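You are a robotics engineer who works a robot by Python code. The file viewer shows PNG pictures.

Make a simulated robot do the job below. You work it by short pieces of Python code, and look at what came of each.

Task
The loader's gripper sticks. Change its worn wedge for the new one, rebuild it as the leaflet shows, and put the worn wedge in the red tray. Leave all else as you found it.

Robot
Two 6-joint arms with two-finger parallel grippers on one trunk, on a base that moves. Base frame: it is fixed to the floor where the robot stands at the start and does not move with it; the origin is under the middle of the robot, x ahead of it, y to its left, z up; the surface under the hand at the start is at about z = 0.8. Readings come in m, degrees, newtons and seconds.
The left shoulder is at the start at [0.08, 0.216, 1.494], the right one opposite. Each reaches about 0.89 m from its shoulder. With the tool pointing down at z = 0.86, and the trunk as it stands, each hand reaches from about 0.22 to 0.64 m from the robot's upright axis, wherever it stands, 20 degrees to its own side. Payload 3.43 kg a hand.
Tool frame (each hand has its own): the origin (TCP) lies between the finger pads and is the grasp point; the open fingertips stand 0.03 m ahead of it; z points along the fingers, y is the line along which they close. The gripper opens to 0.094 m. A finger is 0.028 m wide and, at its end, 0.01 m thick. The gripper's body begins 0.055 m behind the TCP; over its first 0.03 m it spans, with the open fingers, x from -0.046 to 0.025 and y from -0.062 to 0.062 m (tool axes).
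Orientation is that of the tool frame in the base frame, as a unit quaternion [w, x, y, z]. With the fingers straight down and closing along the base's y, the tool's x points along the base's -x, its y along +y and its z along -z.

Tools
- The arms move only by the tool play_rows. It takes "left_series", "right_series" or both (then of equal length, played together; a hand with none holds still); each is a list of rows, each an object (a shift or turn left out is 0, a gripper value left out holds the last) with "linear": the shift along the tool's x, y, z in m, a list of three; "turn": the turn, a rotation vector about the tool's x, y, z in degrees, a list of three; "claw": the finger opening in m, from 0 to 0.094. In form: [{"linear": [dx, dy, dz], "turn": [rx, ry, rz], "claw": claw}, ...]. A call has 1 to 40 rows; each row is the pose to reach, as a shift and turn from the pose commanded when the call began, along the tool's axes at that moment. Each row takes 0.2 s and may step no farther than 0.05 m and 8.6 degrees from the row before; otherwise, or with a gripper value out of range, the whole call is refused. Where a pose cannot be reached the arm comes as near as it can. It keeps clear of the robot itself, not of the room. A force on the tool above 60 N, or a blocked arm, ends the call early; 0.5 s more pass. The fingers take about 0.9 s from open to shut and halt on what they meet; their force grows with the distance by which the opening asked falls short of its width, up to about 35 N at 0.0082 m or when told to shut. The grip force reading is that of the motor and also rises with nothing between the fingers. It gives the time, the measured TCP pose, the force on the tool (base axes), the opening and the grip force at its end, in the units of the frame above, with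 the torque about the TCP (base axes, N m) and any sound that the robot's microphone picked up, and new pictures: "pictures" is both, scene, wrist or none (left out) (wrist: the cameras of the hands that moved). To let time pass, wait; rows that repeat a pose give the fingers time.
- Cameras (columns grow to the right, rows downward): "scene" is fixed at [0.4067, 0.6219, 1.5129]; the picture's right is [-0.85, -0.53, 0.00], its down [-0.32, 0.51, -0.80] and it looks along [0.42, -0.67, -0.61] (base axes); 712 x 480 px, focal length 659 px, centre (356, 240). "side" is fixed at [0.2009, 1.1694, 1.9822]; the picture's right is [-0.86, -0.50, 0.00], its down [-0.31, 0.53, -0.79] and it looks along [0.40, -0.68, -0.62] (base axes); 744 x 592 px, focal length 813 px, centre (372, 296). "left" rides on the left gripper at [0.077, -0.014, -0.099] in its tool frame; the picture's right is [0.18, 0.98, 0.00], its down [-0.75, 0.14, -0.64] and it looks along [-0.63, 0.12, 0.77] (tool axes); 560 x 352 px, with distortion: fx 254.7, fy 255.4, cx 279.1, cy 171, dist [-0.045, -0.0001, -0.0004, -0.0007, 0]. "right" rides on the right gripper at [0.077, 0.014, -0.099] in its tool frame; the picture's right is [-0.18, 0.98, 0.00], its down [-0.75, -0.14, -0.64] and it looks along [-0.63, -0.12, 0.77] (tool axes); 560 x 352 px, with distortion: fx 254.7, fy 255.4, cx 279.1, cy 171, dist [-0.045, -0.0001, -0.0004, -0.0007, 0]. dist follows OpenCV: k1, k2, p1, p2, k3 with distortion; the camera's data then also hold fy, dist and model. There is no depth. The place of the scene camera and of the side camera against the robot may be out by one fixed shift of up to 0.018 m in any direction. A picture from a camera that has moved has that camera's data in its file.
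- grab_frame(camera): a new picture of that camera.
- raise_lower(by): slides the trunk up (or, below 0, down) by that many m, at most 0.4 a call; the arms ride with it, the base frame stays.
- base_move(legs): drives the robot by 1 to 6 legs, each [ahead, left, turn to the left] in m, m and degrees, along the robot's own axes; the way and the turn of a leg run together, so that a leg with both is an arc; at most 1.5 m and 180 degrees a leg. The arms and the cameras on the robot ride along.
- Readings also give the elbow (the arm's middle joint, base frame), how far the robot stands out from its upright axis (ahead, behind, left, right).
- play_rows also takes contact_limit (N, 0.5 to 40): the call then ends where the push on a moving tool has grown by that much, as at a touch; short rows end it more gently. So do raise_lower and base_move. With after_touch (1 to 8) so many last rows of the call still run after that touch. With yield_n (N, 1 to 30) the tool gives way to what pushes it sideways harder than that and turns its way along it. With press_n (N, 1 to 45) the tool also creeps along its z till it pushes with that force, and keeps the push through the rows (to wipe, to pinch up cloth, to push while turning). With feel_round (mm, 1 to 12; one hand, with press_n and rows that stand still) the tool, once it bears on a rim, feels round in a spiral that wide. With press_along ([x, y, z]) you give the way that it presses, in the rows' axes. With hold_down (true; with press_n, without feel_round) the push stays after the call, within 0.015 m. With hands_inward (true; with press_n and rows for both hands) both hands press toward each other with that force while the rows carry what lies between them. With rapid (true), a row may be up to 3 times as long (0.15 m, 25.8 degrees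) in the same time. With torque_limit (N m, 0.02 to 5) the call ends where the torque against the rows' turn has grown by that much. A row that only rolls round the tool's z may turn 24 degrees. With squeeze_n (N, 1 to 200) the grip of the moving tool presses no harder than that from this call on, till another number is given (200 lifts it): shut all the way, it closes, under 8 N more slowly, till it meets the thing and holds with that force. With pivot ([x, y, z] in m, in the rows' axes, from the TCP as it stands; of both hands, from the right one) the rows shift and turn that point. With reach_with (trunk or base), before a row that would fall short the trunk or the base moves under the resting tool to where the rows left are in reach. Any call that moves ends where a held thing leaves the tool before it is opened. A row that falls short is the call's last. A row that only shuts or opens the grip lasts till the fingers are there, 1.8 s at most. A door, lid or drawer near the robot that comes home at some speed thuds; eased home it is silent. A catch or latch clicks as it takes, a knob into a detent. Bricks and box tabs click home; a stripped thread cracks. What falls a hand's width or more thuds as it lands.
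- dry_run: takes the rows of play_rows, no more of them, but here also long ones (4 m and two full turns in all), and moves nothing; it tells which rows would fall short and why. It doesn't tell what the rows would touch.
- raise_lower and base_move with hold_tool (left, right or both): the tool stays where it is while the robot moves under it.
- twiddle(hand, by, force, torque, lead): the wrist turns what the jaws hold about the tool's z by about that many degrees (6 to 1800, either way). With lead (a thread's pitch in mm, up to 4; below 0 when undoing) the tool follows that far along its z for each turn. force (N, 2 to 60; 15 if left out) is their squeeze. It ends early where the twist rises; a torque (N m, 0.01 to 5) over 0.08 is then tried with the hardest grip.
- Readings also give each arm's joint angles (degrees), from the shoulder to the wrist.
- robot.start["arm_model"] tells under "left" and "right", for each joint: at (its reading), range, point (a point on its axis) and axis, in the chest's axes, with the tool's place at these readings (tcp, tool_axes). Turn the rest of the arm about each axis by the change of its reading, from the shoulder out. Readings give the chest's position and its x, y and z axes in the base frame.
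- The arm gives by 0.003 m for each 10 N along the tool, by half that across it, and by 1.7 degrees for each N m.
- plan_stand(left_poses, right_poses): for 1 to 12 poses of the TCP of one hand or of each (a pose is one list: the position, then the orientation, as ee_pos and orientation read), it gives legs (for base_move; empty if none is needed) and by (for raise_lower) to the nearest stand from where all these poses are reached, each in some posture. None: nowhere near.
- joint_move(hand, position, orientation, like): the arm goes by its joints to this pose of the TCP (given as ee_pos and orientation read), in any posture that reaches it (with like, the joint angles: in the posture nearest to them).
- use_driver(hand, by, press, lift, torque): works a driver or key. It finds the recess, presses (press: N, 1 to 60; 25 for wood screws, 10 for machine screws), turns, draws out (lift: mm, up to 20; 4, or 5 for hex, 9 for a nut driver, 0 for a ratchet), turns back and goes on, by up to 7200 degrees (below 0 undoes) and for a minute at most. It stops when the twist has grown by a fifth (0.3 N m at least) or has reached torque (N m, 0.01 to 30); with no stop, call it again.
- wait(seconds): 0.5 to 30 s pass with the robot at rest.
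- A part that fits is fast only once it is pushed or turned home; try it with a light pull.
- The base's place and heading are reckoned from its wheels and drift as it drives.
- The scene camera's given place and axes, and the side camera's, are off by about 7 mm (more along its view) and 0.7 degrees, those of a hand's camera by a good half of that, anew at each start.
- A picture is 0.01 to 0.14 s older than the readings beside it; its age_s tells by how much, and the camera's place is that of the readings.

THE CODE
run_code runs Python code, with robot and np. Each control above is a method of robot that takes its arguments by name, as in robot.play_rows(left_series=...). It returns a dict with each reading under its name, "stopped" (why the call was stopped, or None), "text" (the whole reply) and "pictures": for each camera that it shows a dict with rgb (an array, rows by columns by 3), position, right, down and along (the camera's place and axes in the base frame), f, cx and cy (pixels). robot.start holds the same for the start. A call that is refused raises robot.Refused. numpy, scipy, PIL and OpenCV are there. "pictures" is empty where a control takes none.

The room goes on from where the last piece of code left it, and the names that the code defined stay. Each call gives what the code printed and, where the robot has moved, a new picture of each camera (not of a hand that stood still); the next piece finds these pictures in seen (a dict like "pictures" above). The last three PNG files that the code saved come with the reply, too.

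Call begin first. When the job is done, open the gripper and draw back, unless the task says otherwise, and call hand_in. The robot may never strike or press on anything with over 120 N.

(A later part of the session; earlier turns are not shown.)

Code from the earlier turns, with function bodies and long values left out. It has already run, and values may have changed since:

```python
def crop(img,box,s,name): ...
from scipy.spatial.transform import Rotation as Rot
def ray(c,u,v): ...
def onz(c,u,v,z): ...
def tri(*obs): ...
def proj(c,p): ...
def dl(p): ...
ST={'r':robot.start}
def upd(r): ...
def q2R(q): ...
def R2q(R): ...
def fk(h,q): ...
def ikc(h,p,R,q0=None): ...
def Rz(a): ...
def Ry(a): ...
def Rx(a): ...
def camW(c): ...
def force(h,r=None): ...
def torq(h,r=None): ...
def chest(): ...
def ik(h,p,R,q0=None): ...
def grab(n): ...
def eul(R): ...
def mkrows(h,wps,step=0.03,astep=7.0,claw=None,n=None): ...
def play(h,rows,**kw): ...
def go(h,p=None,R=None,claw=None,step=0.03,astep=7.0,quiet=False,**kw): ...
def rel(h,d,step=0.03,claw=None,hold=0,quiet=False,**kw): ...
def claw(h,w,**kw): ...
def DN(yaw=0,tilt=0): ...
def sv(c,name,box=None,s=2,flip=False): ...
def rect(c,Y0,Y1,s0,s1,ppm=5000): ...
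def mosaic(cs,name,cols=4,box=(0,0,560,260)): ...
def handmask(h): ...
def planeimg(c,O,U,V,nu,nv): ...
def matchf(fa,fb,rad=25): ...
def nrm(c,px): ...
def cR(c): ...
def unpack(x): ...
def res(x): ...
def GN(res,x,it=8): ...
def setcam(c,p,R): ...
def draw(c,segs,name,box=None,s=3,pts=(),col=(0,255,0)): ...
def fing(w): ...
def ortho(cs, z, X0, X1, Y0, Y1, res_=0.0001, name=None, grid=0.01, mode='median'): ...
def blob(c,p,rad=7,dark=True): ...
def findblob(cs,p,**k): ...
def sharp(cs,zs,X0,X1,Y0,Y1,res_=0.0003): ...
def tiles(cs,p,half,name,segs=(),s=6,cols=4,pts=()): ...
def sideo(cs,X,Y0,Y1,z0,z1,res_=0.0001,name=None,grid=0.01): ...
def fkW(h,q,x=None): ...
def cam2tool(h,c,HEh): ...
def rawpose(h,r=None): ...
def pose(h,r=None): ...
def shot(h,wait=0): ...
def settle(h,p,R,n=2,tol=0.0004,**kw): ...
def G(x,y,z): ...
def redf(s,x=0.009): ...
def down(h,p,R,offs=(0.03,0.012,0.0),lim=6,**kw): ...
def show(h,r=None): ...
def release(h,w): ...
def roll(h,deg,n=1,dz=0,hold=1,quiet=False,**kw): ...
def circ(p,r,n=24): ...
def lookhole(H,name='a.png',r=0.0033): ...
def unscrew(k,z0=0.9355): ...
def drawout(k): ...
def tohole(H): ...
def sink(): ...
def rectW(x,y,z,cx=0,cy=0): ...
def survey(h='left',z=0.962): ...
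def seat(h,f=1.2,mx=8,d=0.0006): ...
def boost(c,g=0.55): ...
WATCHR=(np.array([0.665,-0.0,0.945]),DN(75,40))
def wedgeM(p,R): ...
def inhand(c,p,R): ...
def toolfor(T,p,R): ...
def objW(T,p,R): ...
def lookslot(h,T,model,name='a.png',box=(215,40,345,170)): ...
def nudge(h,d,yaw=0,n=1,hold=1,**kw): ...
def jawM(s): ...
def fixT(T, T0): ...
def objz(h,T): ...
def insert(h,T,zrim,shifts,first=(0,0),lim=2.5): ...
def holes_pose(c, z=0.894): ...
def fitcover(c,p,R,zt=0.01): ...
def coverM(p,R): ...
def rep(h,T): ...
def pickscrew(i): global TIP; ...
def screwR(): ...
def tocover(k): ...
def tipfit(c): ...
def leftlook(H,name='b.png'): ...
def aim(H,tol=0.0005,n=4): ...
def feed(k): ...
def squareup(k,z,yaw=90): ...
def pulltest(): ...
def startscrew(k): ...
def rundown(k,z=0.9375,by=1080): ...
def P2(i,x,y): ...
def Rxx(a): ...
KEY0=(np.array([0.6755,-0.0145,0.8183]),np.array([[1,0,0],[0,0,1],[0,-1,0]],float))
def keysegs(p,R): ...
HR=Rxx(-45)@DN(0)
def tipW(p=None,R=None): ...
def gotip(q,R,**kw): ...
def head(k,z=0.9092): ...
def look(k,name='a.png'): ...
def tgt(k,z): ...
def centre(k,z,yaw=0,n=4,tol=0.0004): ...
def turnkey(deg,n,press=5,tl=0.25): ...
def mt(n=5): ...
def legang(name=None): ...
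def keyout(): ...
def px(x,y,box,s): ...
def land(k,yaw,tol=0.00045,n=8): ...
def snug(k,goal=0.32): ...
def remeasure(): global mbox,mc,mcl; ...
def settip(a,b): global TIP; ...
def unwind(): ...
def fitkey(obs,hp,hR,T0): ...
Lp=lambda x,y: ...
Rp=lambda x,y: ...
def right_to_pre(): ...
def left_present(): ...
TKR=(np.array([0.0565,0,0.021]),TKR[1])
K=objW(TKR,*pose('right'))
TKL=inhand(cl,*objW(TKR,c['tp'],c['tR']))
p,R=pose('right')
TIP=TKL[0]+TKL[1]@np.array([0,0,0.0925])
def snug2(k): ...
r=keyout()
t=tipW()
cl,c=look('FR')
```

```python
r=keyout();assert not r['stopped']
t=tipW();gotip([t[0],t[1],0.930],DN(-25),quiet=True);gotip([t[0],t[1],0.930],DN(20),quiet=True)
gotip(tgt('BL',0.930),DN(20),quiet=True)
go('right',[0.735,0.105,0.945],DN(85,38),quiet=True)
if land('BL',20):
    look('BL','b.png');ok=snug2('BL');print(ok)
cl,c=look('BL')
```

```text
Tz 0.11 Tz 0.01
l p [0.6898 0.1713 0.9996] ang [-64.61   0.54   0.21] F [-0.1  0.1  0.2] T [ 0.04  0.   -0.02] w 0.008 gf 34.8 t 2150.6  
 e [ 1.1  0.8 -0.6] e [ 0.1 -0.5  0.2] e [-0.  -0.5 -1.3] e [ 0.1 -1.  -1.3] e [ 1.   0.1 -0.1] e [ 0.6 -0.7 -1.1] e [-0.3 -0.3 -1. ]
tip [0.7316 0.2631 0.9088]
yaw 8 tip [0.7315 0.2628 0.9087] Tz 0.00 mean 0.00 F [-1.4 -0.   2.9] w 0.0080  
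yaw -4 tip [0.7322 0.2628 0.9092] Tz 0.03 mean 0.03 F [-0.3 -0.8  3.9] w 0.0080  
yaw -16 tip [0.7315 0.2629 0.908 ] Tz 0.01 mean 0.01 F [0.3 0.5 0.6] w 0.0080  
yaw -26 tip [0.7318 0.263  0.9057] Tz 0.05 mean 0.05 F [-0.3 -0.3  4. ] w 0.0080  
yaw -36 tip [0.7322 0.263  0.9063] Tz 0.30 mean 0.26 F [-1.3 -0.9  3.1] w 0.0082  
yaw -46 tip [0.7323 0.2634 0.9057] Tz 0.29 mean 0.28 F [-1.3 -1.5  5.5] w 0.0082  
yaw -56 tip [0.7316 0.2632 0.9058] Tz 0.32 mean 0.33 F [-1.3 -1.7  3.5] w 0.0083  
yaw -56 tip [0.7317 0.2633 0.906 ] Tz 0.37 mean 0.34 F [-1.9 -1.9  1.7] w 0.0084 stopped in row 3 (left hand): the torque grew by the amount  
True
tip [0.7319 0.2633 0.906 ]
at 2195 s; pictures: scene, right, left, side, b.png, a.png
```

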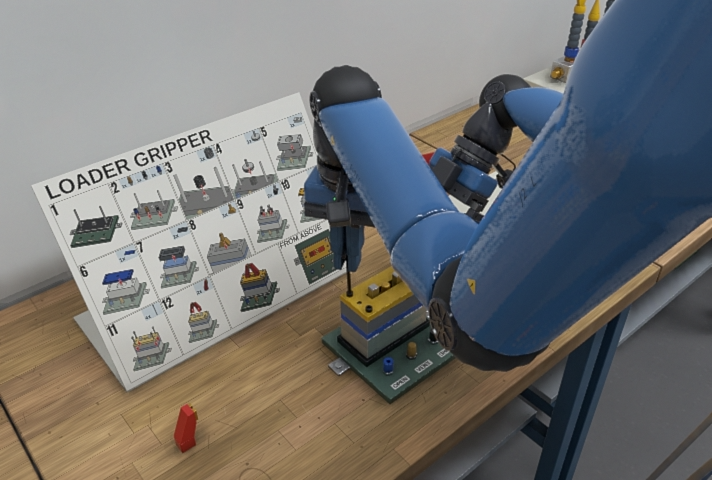

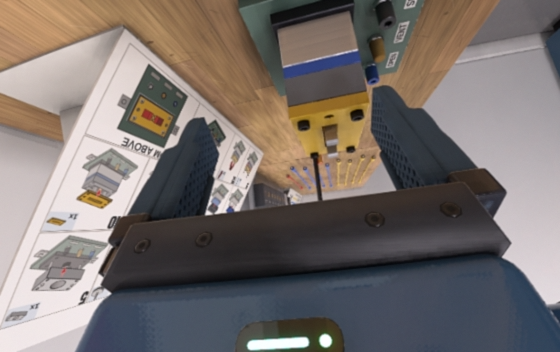

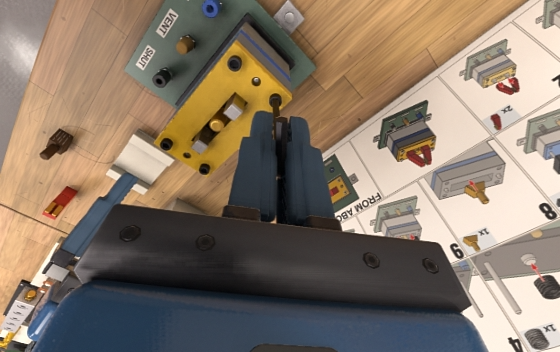

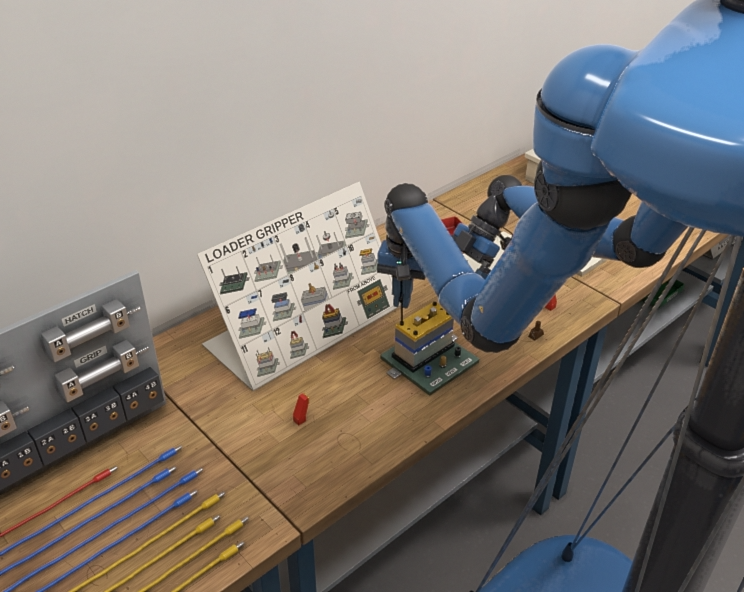

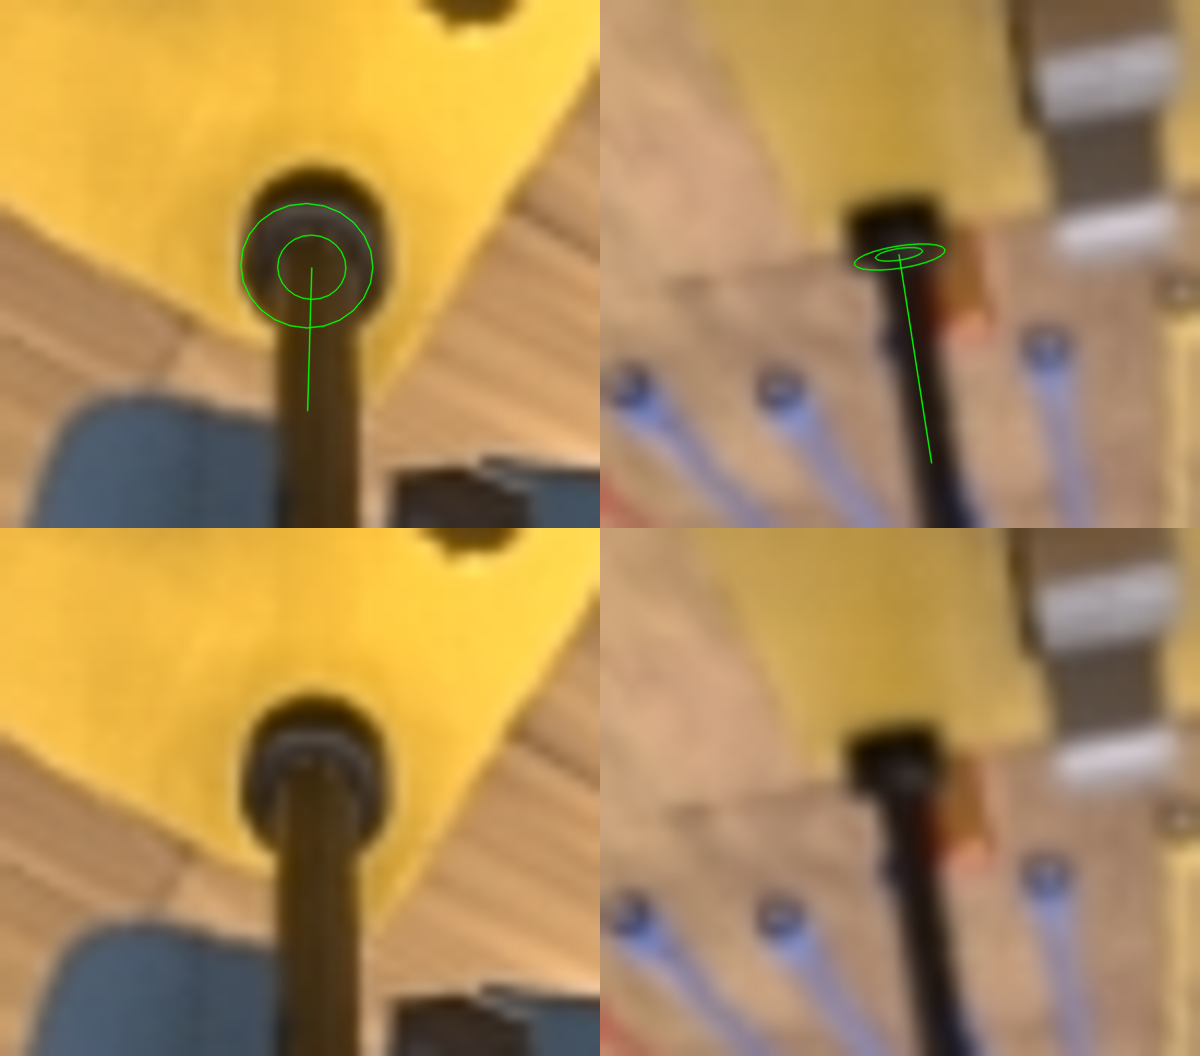

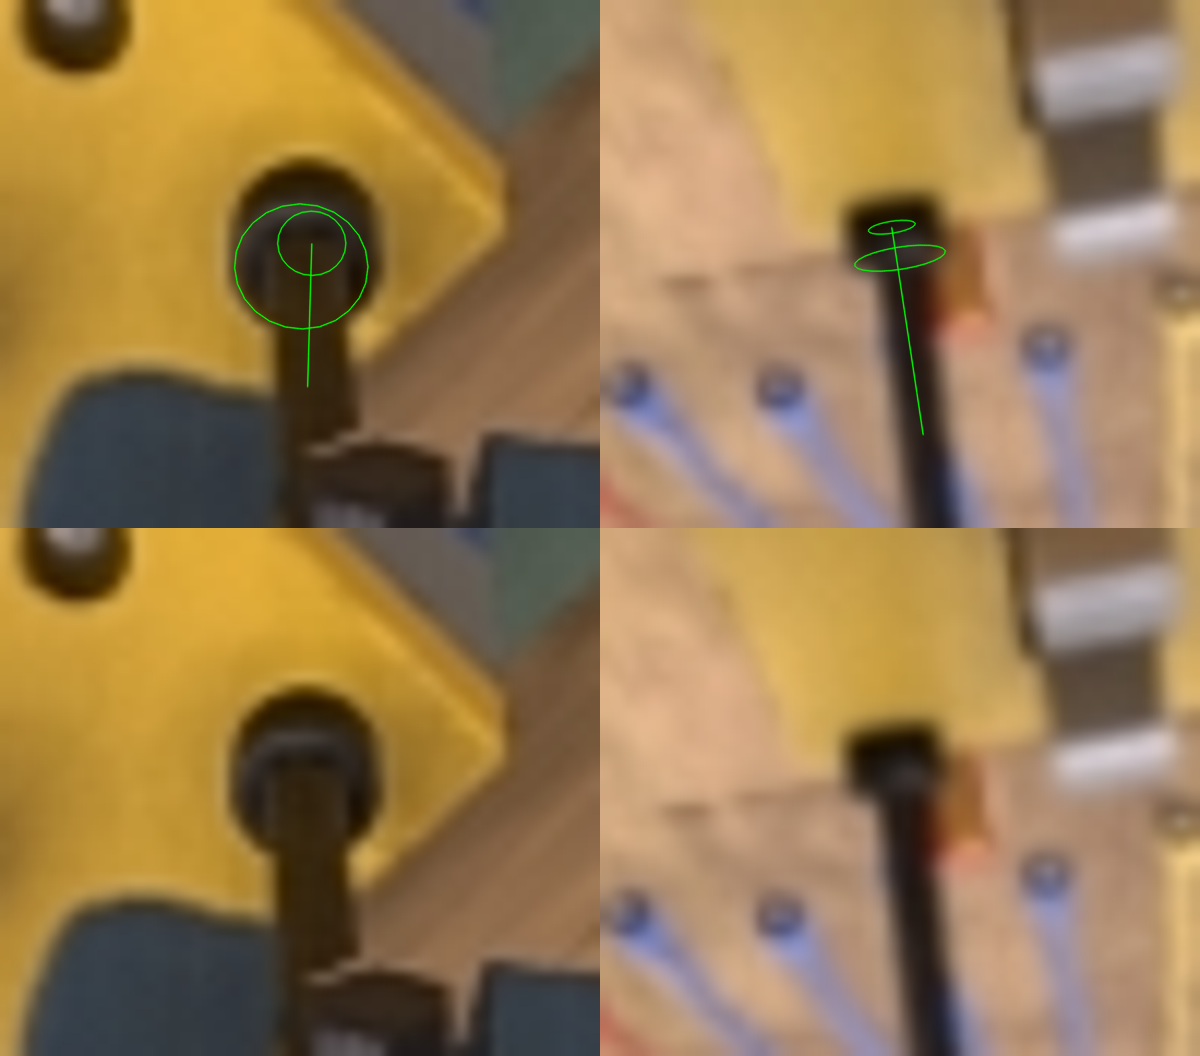

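```python
r=keyout();assert not r['stopped']
t=tipW();gotip([t[0],t[1],0.930],DN(20),quiet=True)
gotip(tgt('FL',0.930),DN(20),quiet=True)
go('right',[0.695,0.105,0.945],DN(92,38),quiet=True)
if land('FL',20):
    ok=snug2('FL');print(ok)
    r=keyout()
    if not r['stopped']: remeasure()
```

```text
Tz 0.03
l p [0.7293 0.2661 0.9918] ang [-53.7    0.25   0.03] F [-0.4 -0.1 -1.9] T [-0.04 -0.02  0.04] w 0.0081 gf 34.9 t 2197.4 TOUCH in row 5 ( 
Traceback (most recent call last):
  File "code124", line 1, in <module>
    r=keyout();assert not r['stopped']
                      ^^^^^^^^^^^^^^^^
AssertionError
at 2197 s; pictures: scene, side
```

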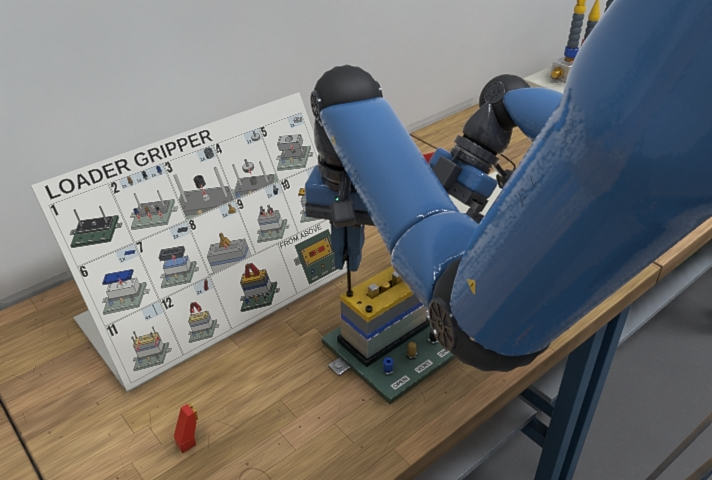

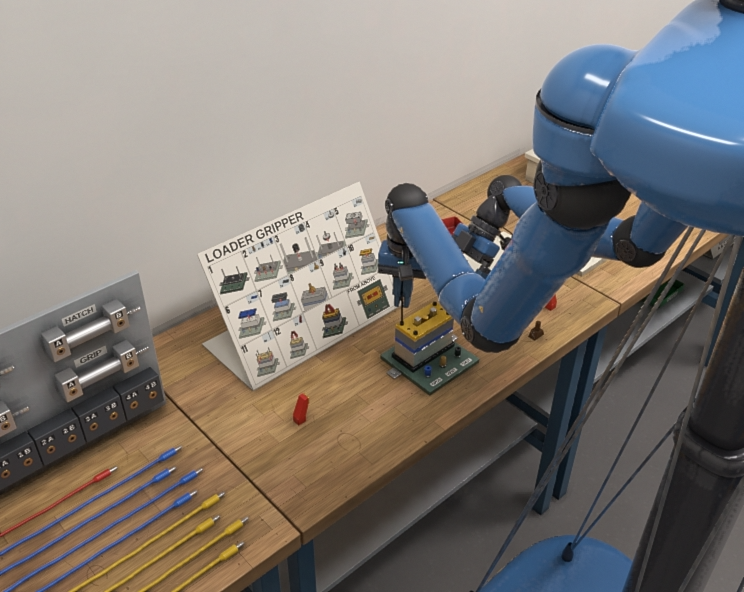

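```python
play('left',[{'turn':[0,0,-1.5]},{'turn':[0,0,-3]},{'turn':[0,0,-3]}],pivot=[float(x) for x in TIP]);show('left')
r=rel('left',[0,0,0.008],step=0.002,hold=1,contact_limit=10)
if not r['stopped']:
    rel('left',[0,0,0.018],quiet=True);remeasure()
```

```text
l p [0.7289 0.2666 0.9921] ang [-50.88   0.21  -0.07] F [ 0.4 -0.8 -1.7] T [-0.02 -0.03  0.  ] w 0.008 gf 34.8 t 2198.1  
l p [0.7288 0.2664 1.0004] ang [-50.93   0.19   0.  ] F [-0.2 -1.1 -0.5] T [ 0.02 -0.03 -0.02] w 0.008 gf 34.7 t 2199.3
at 2205 s; pictures: scene, right, left, side, a.png
```

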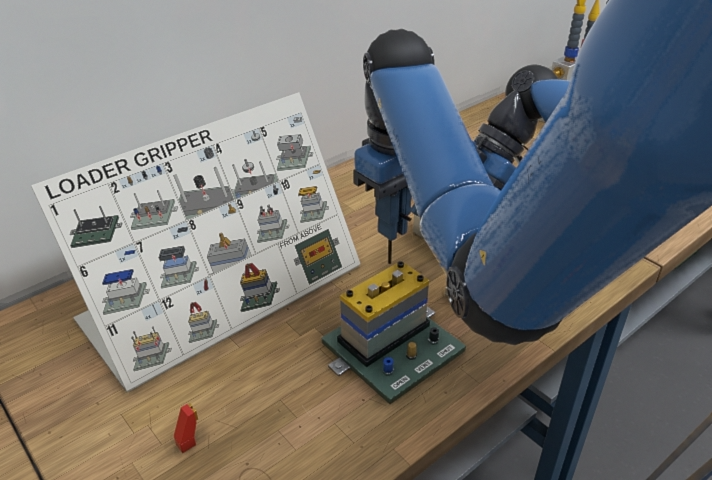

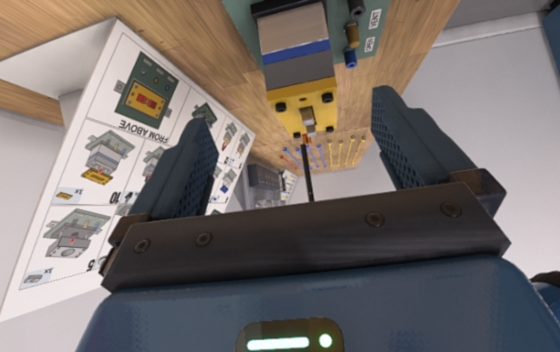

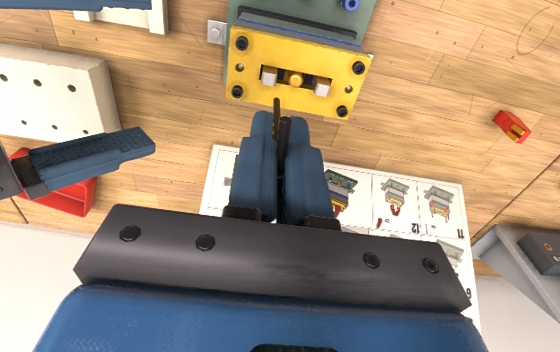

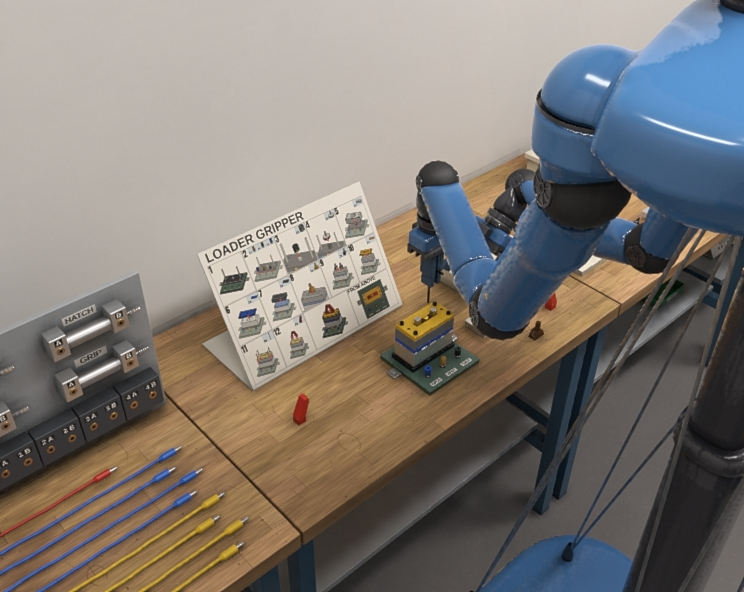

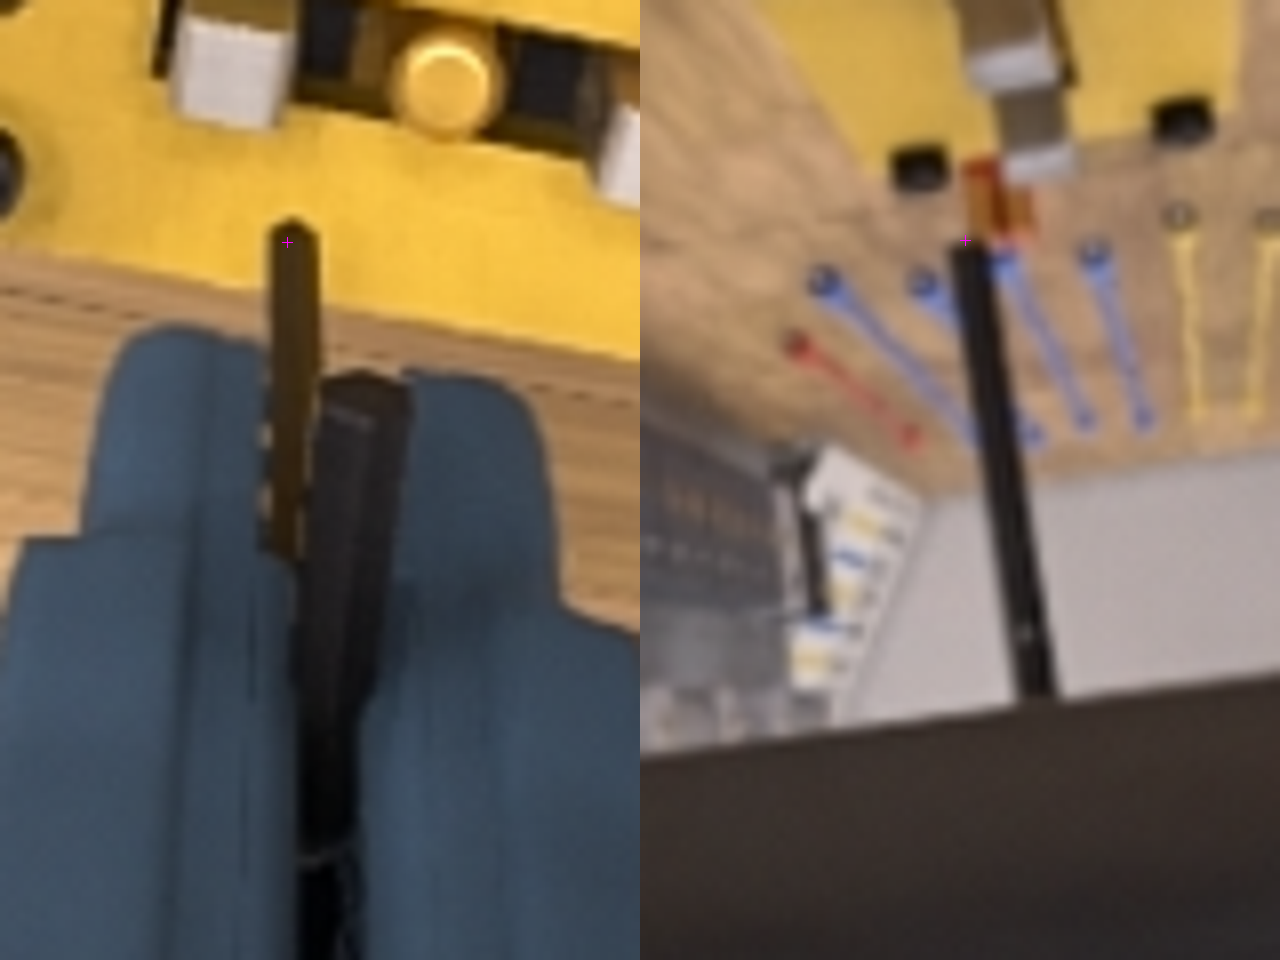

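```python
settip((293,241),(965,245))
def keyout():
    for i in range(6):
        r=play('left',[{'turn':[0,0,-1.5]},{'turn':[0,0,-3]},{'turn':[0,0,-3]}],pivot=[float(x) for x in TIP]);t=torq('left')[2];print(' Tz %.2f'%t,end='')
        if t<0.07 and i>0: break
    print()
    r=rel('left',[0,0,0.008],step=0.002,hold=1,contact_limit=10)
    if r['stopped']: return r
    return rel('left',[0,0,0.018],quiet=True)
gotip(tgt('FL',0.930),DN(20),quiet=True)
go('right',[0.695,0.105,0.945],DN(92,38),quiet=True)
if land('FL',20):
    ok=snug2('FL');print(ok)
    r=keyout()
    if not r['stopped']: remeasure()
```

```text
[-0.0038 -0.0001  0.0852] [0.0003, 0.0003]
 e [ 1.3 -0.4 -0.6] e [-0.3  0.  -1.1]
yaw 8 tip [0.6921 0.2626 0.9089] Tz 0.01 mean 0.01 F [-1.4  0.8  3. ] w 0.0080  
yaw -4 tip [0.6911 0.2633 0.9083] Tz -0.01 mean -0.01 F [0.2 0.5 2.5] w 0.0080  
yaw -16 tip [0.6912 0.2631 0.9091] Tz -0.04 mean -0.04 F [ 0.7 -0.2  1.5] w 0.0080  
yaw -28 tip [0.6922 0.2636 0.9062] Tz -0.02 mean -0.02 F [-0.6  0.3  0.1] w 0.0080  
yaw -37 tip [0.692  0.2633 0.9059] Tz 0.19 mean 0.19 F [-2.1 -1.1  5. ] w 0.0081  
yaw -41 tip [0.6921 0.2641 0.9061] Tz 0.41 mean 0.41 F [-1.2 -2.7  0.5] w 0.0086 stopped in row 4 (left hand): the torque grew by the amount  
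True
 Tz 0.17 Tz 0.03
l p [0.6899 0.2648 0.9985] ang [-35.45   0.16   0.05] F [ 0.1 -0.4  0.5] T [-0.    0.04  0.01] w 0.0082 gf 35.2 t 2226.3
at 2231 s; pictures: scene, side, a.png
```

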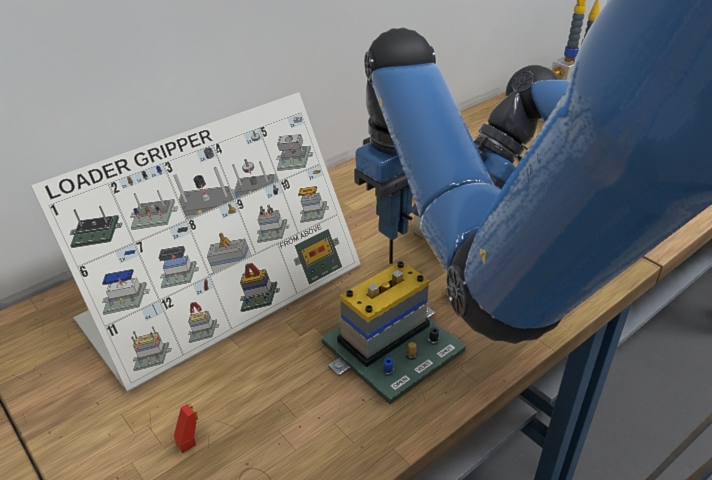

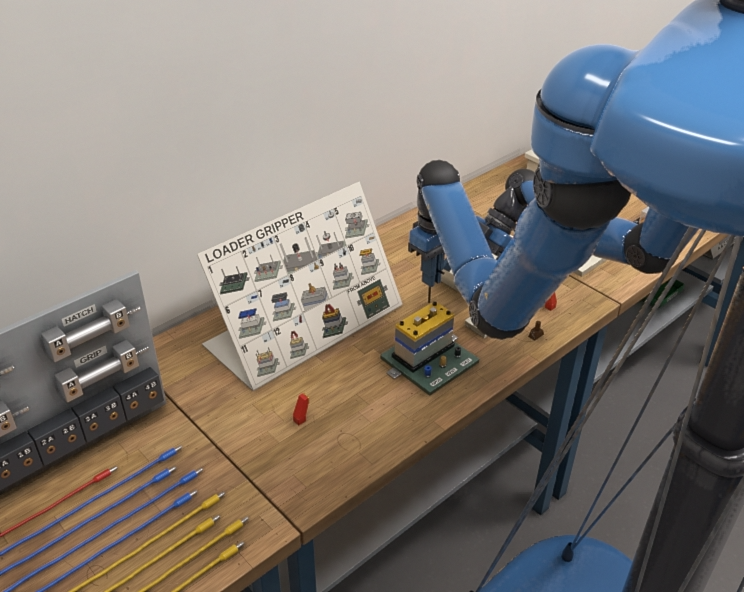

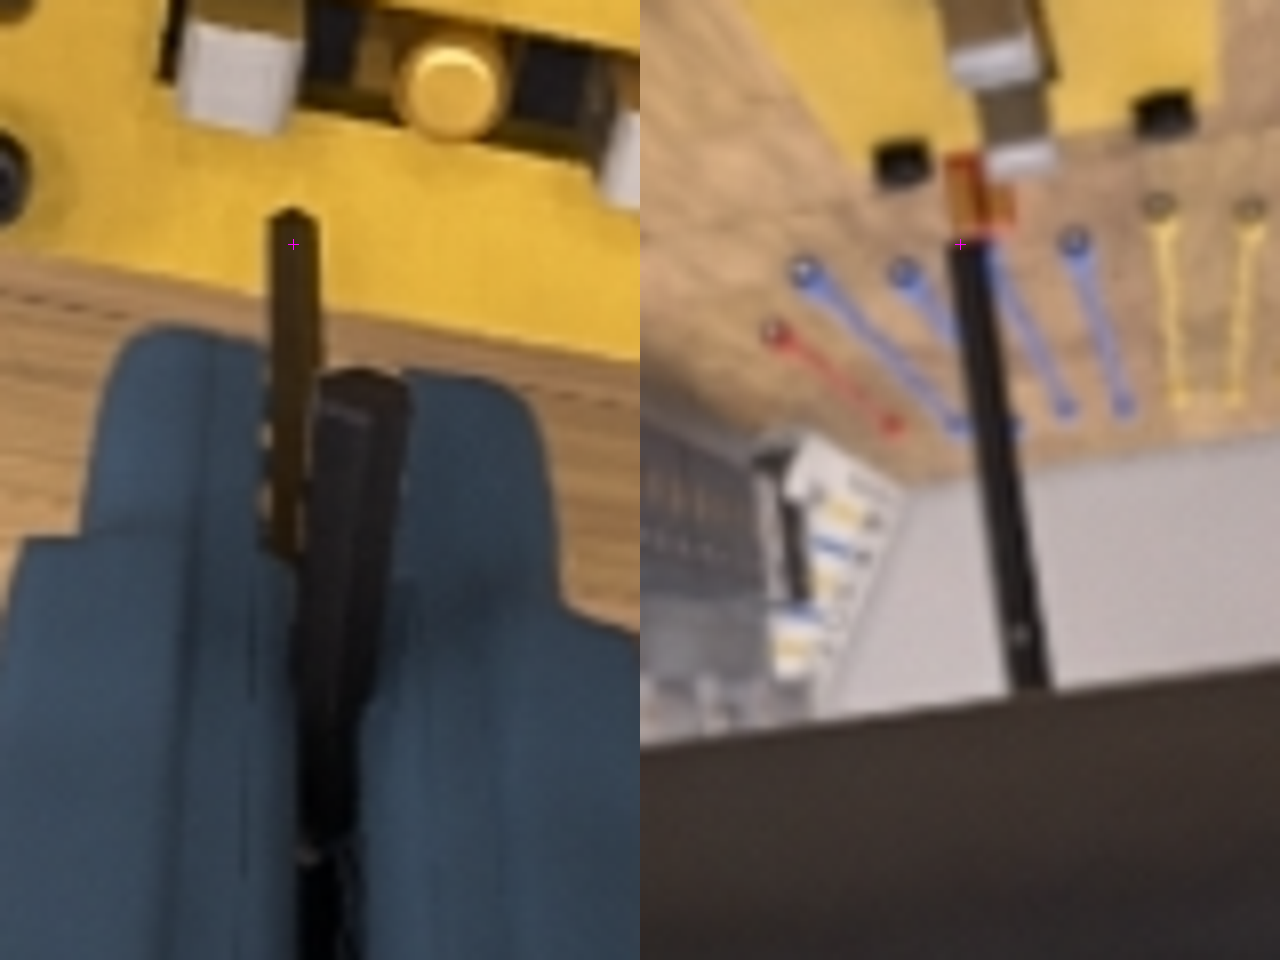

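```python
obs=[(mcl,[0,0,0.0925],Lp(293,232)),(mcl,[0.0335,0,0],Lp(363,400)),(mc,[0,0,0.0925],Rp(967,242)),(mc,[0,-0.002,0.0452],Rp(1020,634))]
TKL=fitkey(obs,mcl['tp'],mcl['tR'],TKL);print(TKL[0],np.degrees(Rot.from_matrix(TKL[1]).as_rotvec()))
TKR=(np.array([0.0550,0,0.021]),np.array([[0,0,-1.],[-1,0,0],[0,1,0]]))
right_to_pre();left_present()
K=objW(TKL,*pose('left'));pr,Rr=toolfor(TKR,*K)
go('right',pr-Rr[:,2]*0.02,Rr,contact_limit=3)
cl=shot('left',0.5);c=shot('right');K=objW(TKL,cl['tp'],cl['tR'])
draw(cl,keysegs(*K),'a.png',(140,20,420,220),4)
draw(c,keysegs(*K),'b.png',(140,0,420,200),4)
```

```text
[-0.01  0.17  0.32  0.06  0.14 -0.18 -0.   -0.02 -0.78 -0.78  0.09 -0.05 -0.04 -0.03  0.05 -0.11]
[-0.0035 -0.0008 -0.0071] [-0.3292  0.4108 -1.3353]
r p [ 0.6103 -0.0041  0.9915] ang [-89.63   0.18  45.07] F [0.3 0.1 0.7] T [0.01 0.03 0.01] w 0.0197 gf 0.0 t 2240.6  
l p [0.6064 0.0948 0.9594] ang [ -1.36   0.44 -45.22] F [ 0.4  0.3 -0.3] T [0.   0.02 0.  ] w 0.0082 gf 35.0 t 2243.5  
r p [0.6101 0.0317 0.9552] ang [-90.13   0.15  45.18] F [-0.1 -0.   0.6] T [0.01 0.   0.02] w 0.0197 gf 0.1 t 2246.0
at 2246 s; pictures: scene, right, left, side, a.png, b.png
```

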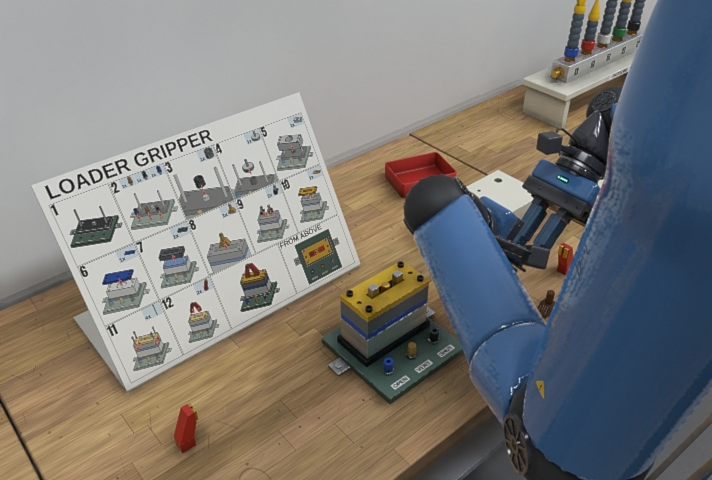

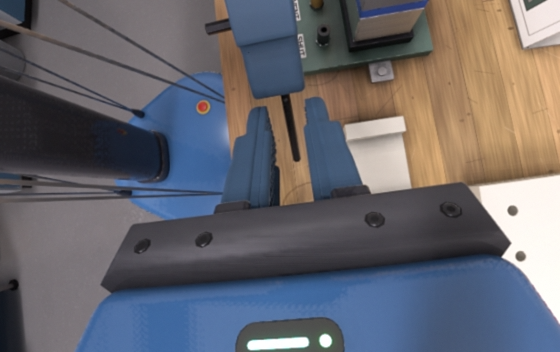

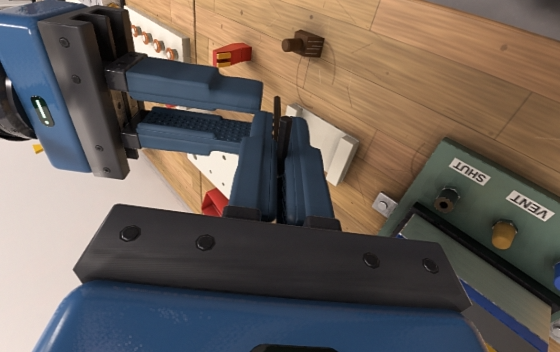

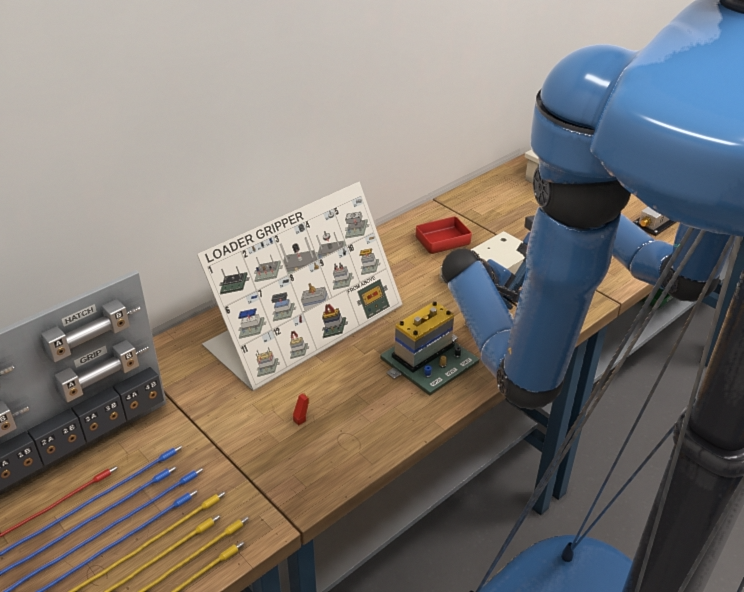

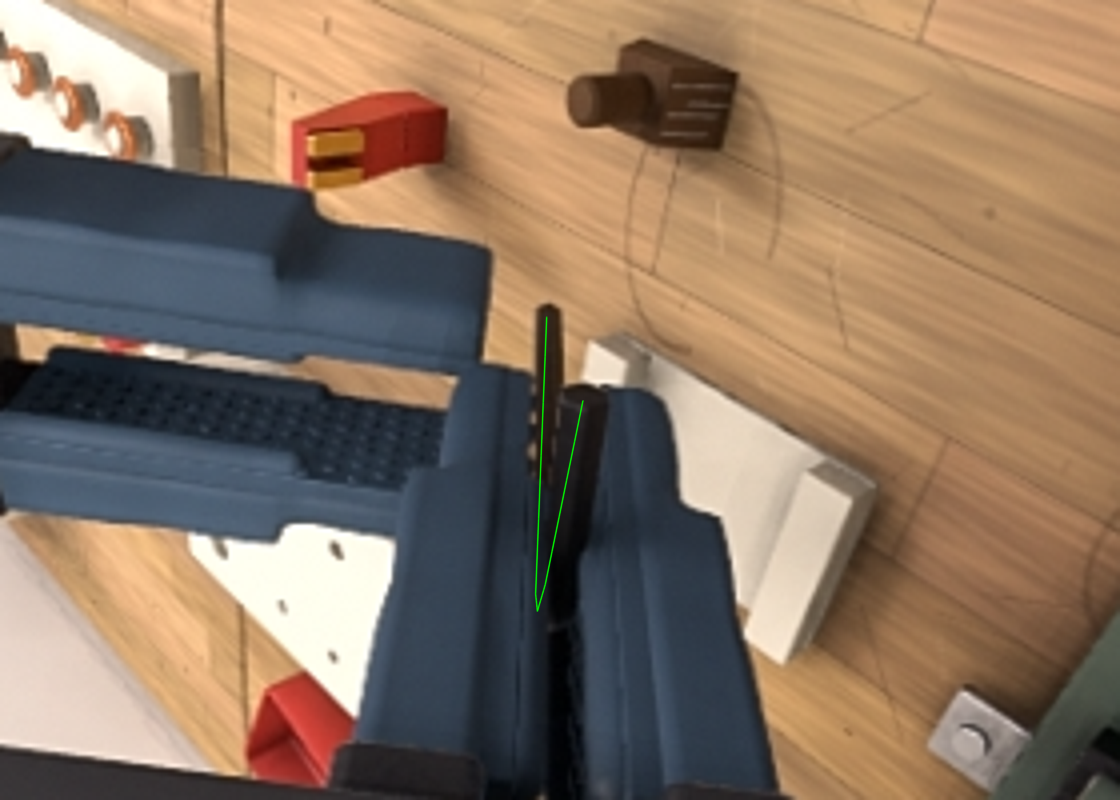

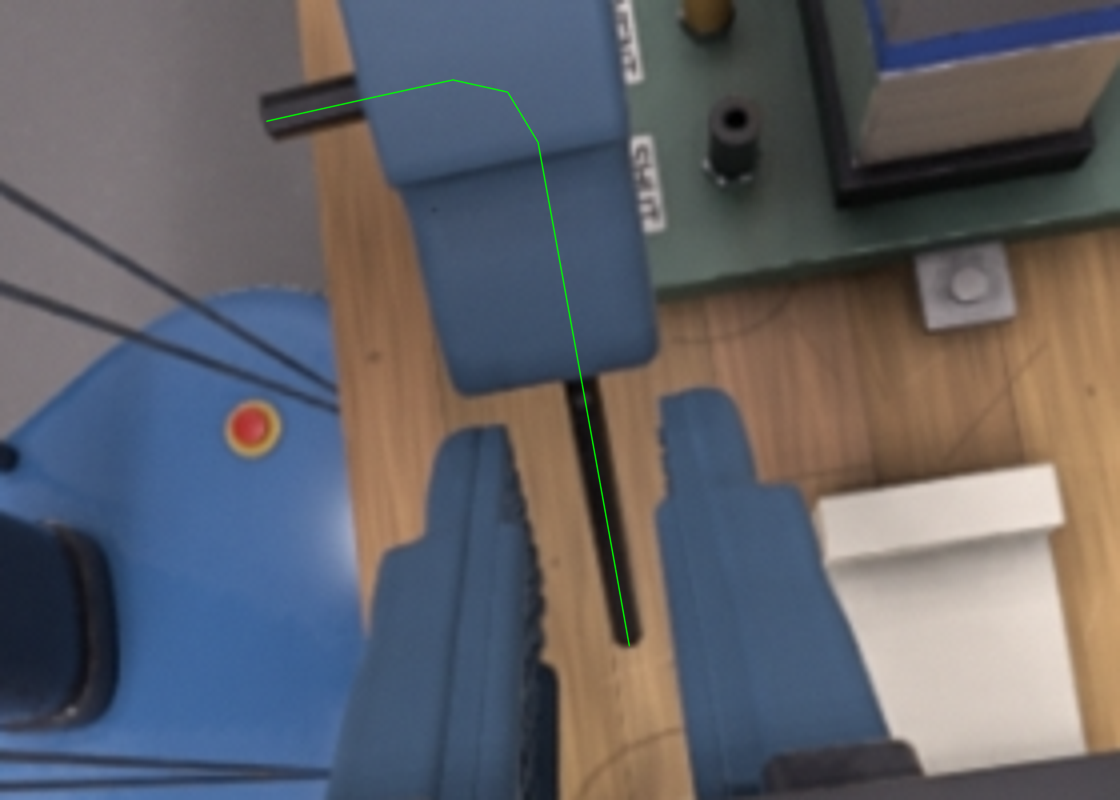

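```python
pr,Rr=toolfor(TKR,*K)
r=go('right',pr,Rr,contact_limit=3)
assert not r['stopped']
claw('right',0.0,squeeze_n=200);show('left')
assert 0.0035<ST['r']['right_gripper_width']<0.0055 and ST['r']['right_gripper_force']>25
release('left',0.022)
p,R=pose('left');go('left',p-R[:,2]*0.06,R,quiet=True)
c=shot('right',0.5);cl=shot('left');K=objW(TKR,c['tp'],c['tR'])
draw(cl,keysegs(*K),'a.png',(140,20,420,220),4)
go('left',[0.61,0.30,1.05],HR,quiet=True)
go('left',[0.64,0.44,1.02],DN(-30,10),claw=0.094,quiet=True)
go('right',[0.62,0.045,0.94],DN(-90),quiet=True)
go('right',[0.64,0.04,0.94],DN(0),quiet=True)
go('right',[0.665,0.03,0.93],DN(90),quiet=True)
pk,Rk=toolfor(TKR,*KEY0);pk[1]=0.040
go('right',pk+[0,0,0.015],Rk)
c=shot('right',0.5)
draw(c,keysegs(*objW(TKR,c['tp'],c['tR']))+keysegs(*KEY0),'b.png',(140,0,420,200),4)
```

```text
r p [0.6103 0.0456 0.941 ] ang [-90.12   0.11  45.18] F [-0.1 -0.3 -0.5] T [ 0.02 -0.02 -0.01] w 0.0197 gf 0.0 t 2247.6  
r p [0.6101 0.0457 0.9406] ang [-90.02   0.11  45.21] F [-1.7 -0.5 -0.3] T [-0.   -0.06  0.08] w 0.0044 gf 34.9 t 2248.6  
l p [0.6073 0.0951 0.9598] ang [ -1.36   0.45 -45.14] F [1.3 0.3 0.7] T [-0.02  0.07 -0.03] w 0.0082 gf 34.9 t 2248.6  
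l p [0.6071 0.0951 0.9592] ang [ -1.36   0.34 -45.13] F [0.6 0.1 0.1] T [-0.03  0.03  0.01] w 0.0217 gf 0.1 t 2250.0  
r p [0.6759 0.0398 0.854 ] ang [90.29 -0.01  0.1 ] F [ 0.7 -0.9  0.5] T [0.03 0.04 0.01] w 0.0044 gf 34.5 t 2264.0
at 2264 s; pictures: scene, right, left, side, a.png, b.png
```

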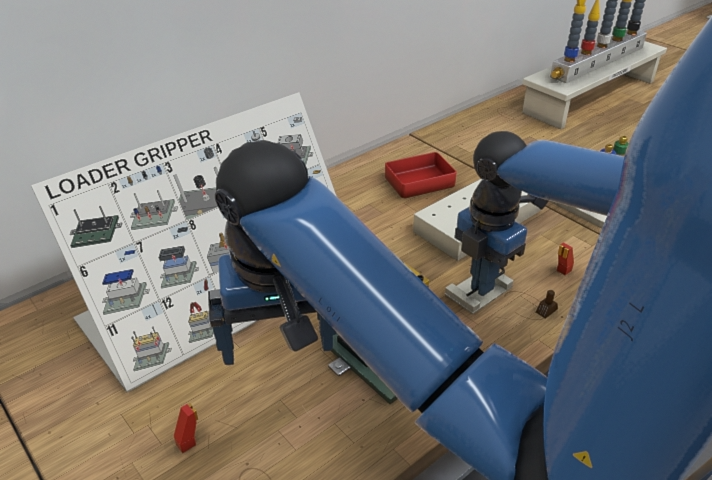

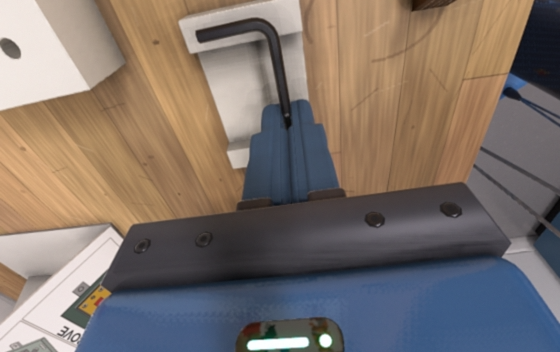

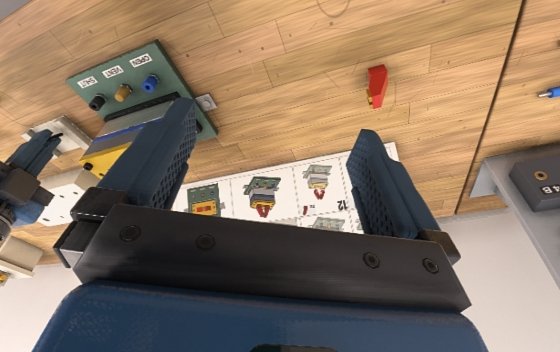

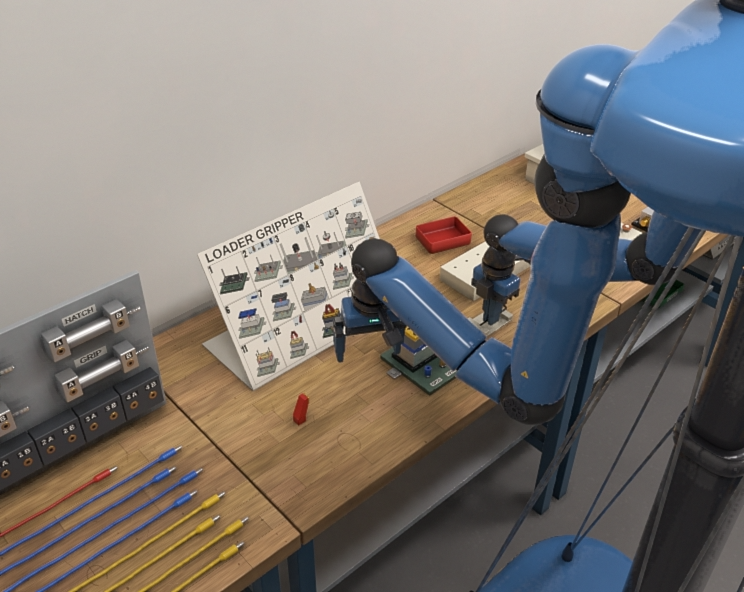

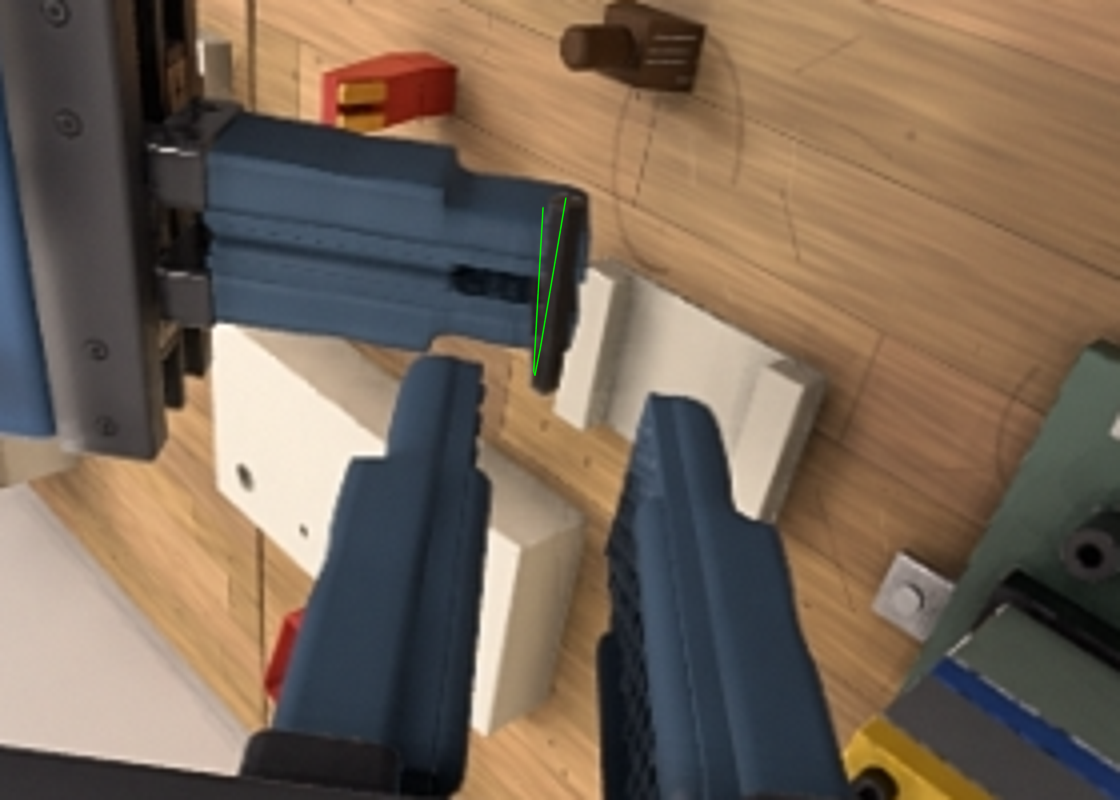

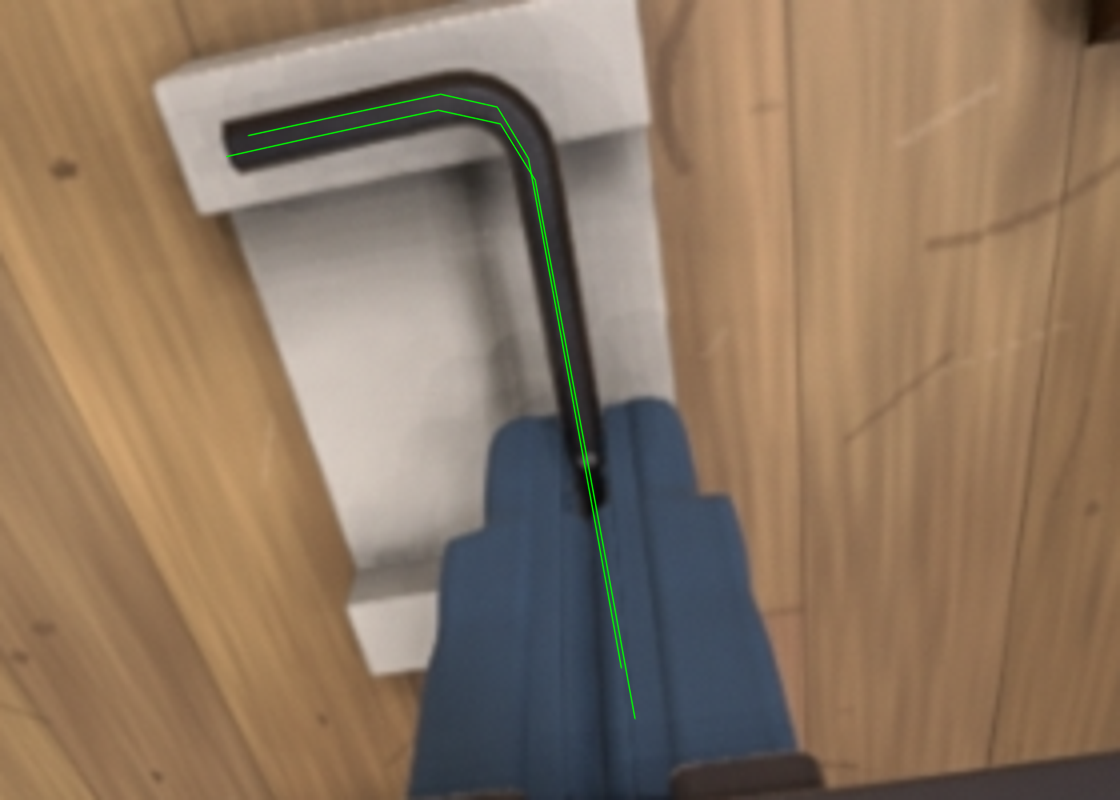

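```python
pk=pk+[0,0.0005,0]
go('right',pk+[0,0,0.005],Rk,contact_limit=2,quiet=True)
r=rel('right',[0,0,-0.007],step=0.001,hold=2,contact_limit=1.5)
if r['stopped'] and pose('right')[0][2]<0.843:
    release('right',0.018)
    rel('right',[0,0,0.05],step=0.012,contact_limit=4)
    go('right',[0.685,0.0,0.90],DN(0),claw=0.045,quiet=True)
    c=shot('right',0.5)
    draw(c,keysegs(*KEY0),'b.png',(200,0,440,160),4)
```

```text
r p [0.6762 0.0408 0.8418] ang [89.8  -0.2  -0.08] F [-0.9 -0.7  0.4] T [-0.08  0.03 -0.04] w 0.0044 gf 35.9 t 2266.7 TOUCH in row 4 ( 
r p [0.6764 0.0406 0.8423] ang [89.74 -0.19 -0.15] F [ 0.2 -0.3  0. ] T [ 0.   -0.01 -0.01] w 0.0176 gf 0.0 t 2267.8  
r p [0.6762 0.0401 0.8909] ang [89.73 -0.19 -0.15] F [-0.4  0.2  0.2] T [-0.03  0.01 -0.02] w 0.0176 gf 0.1 t 2270.2
at 2274 s; pictures: scene, right, side, b.png
```

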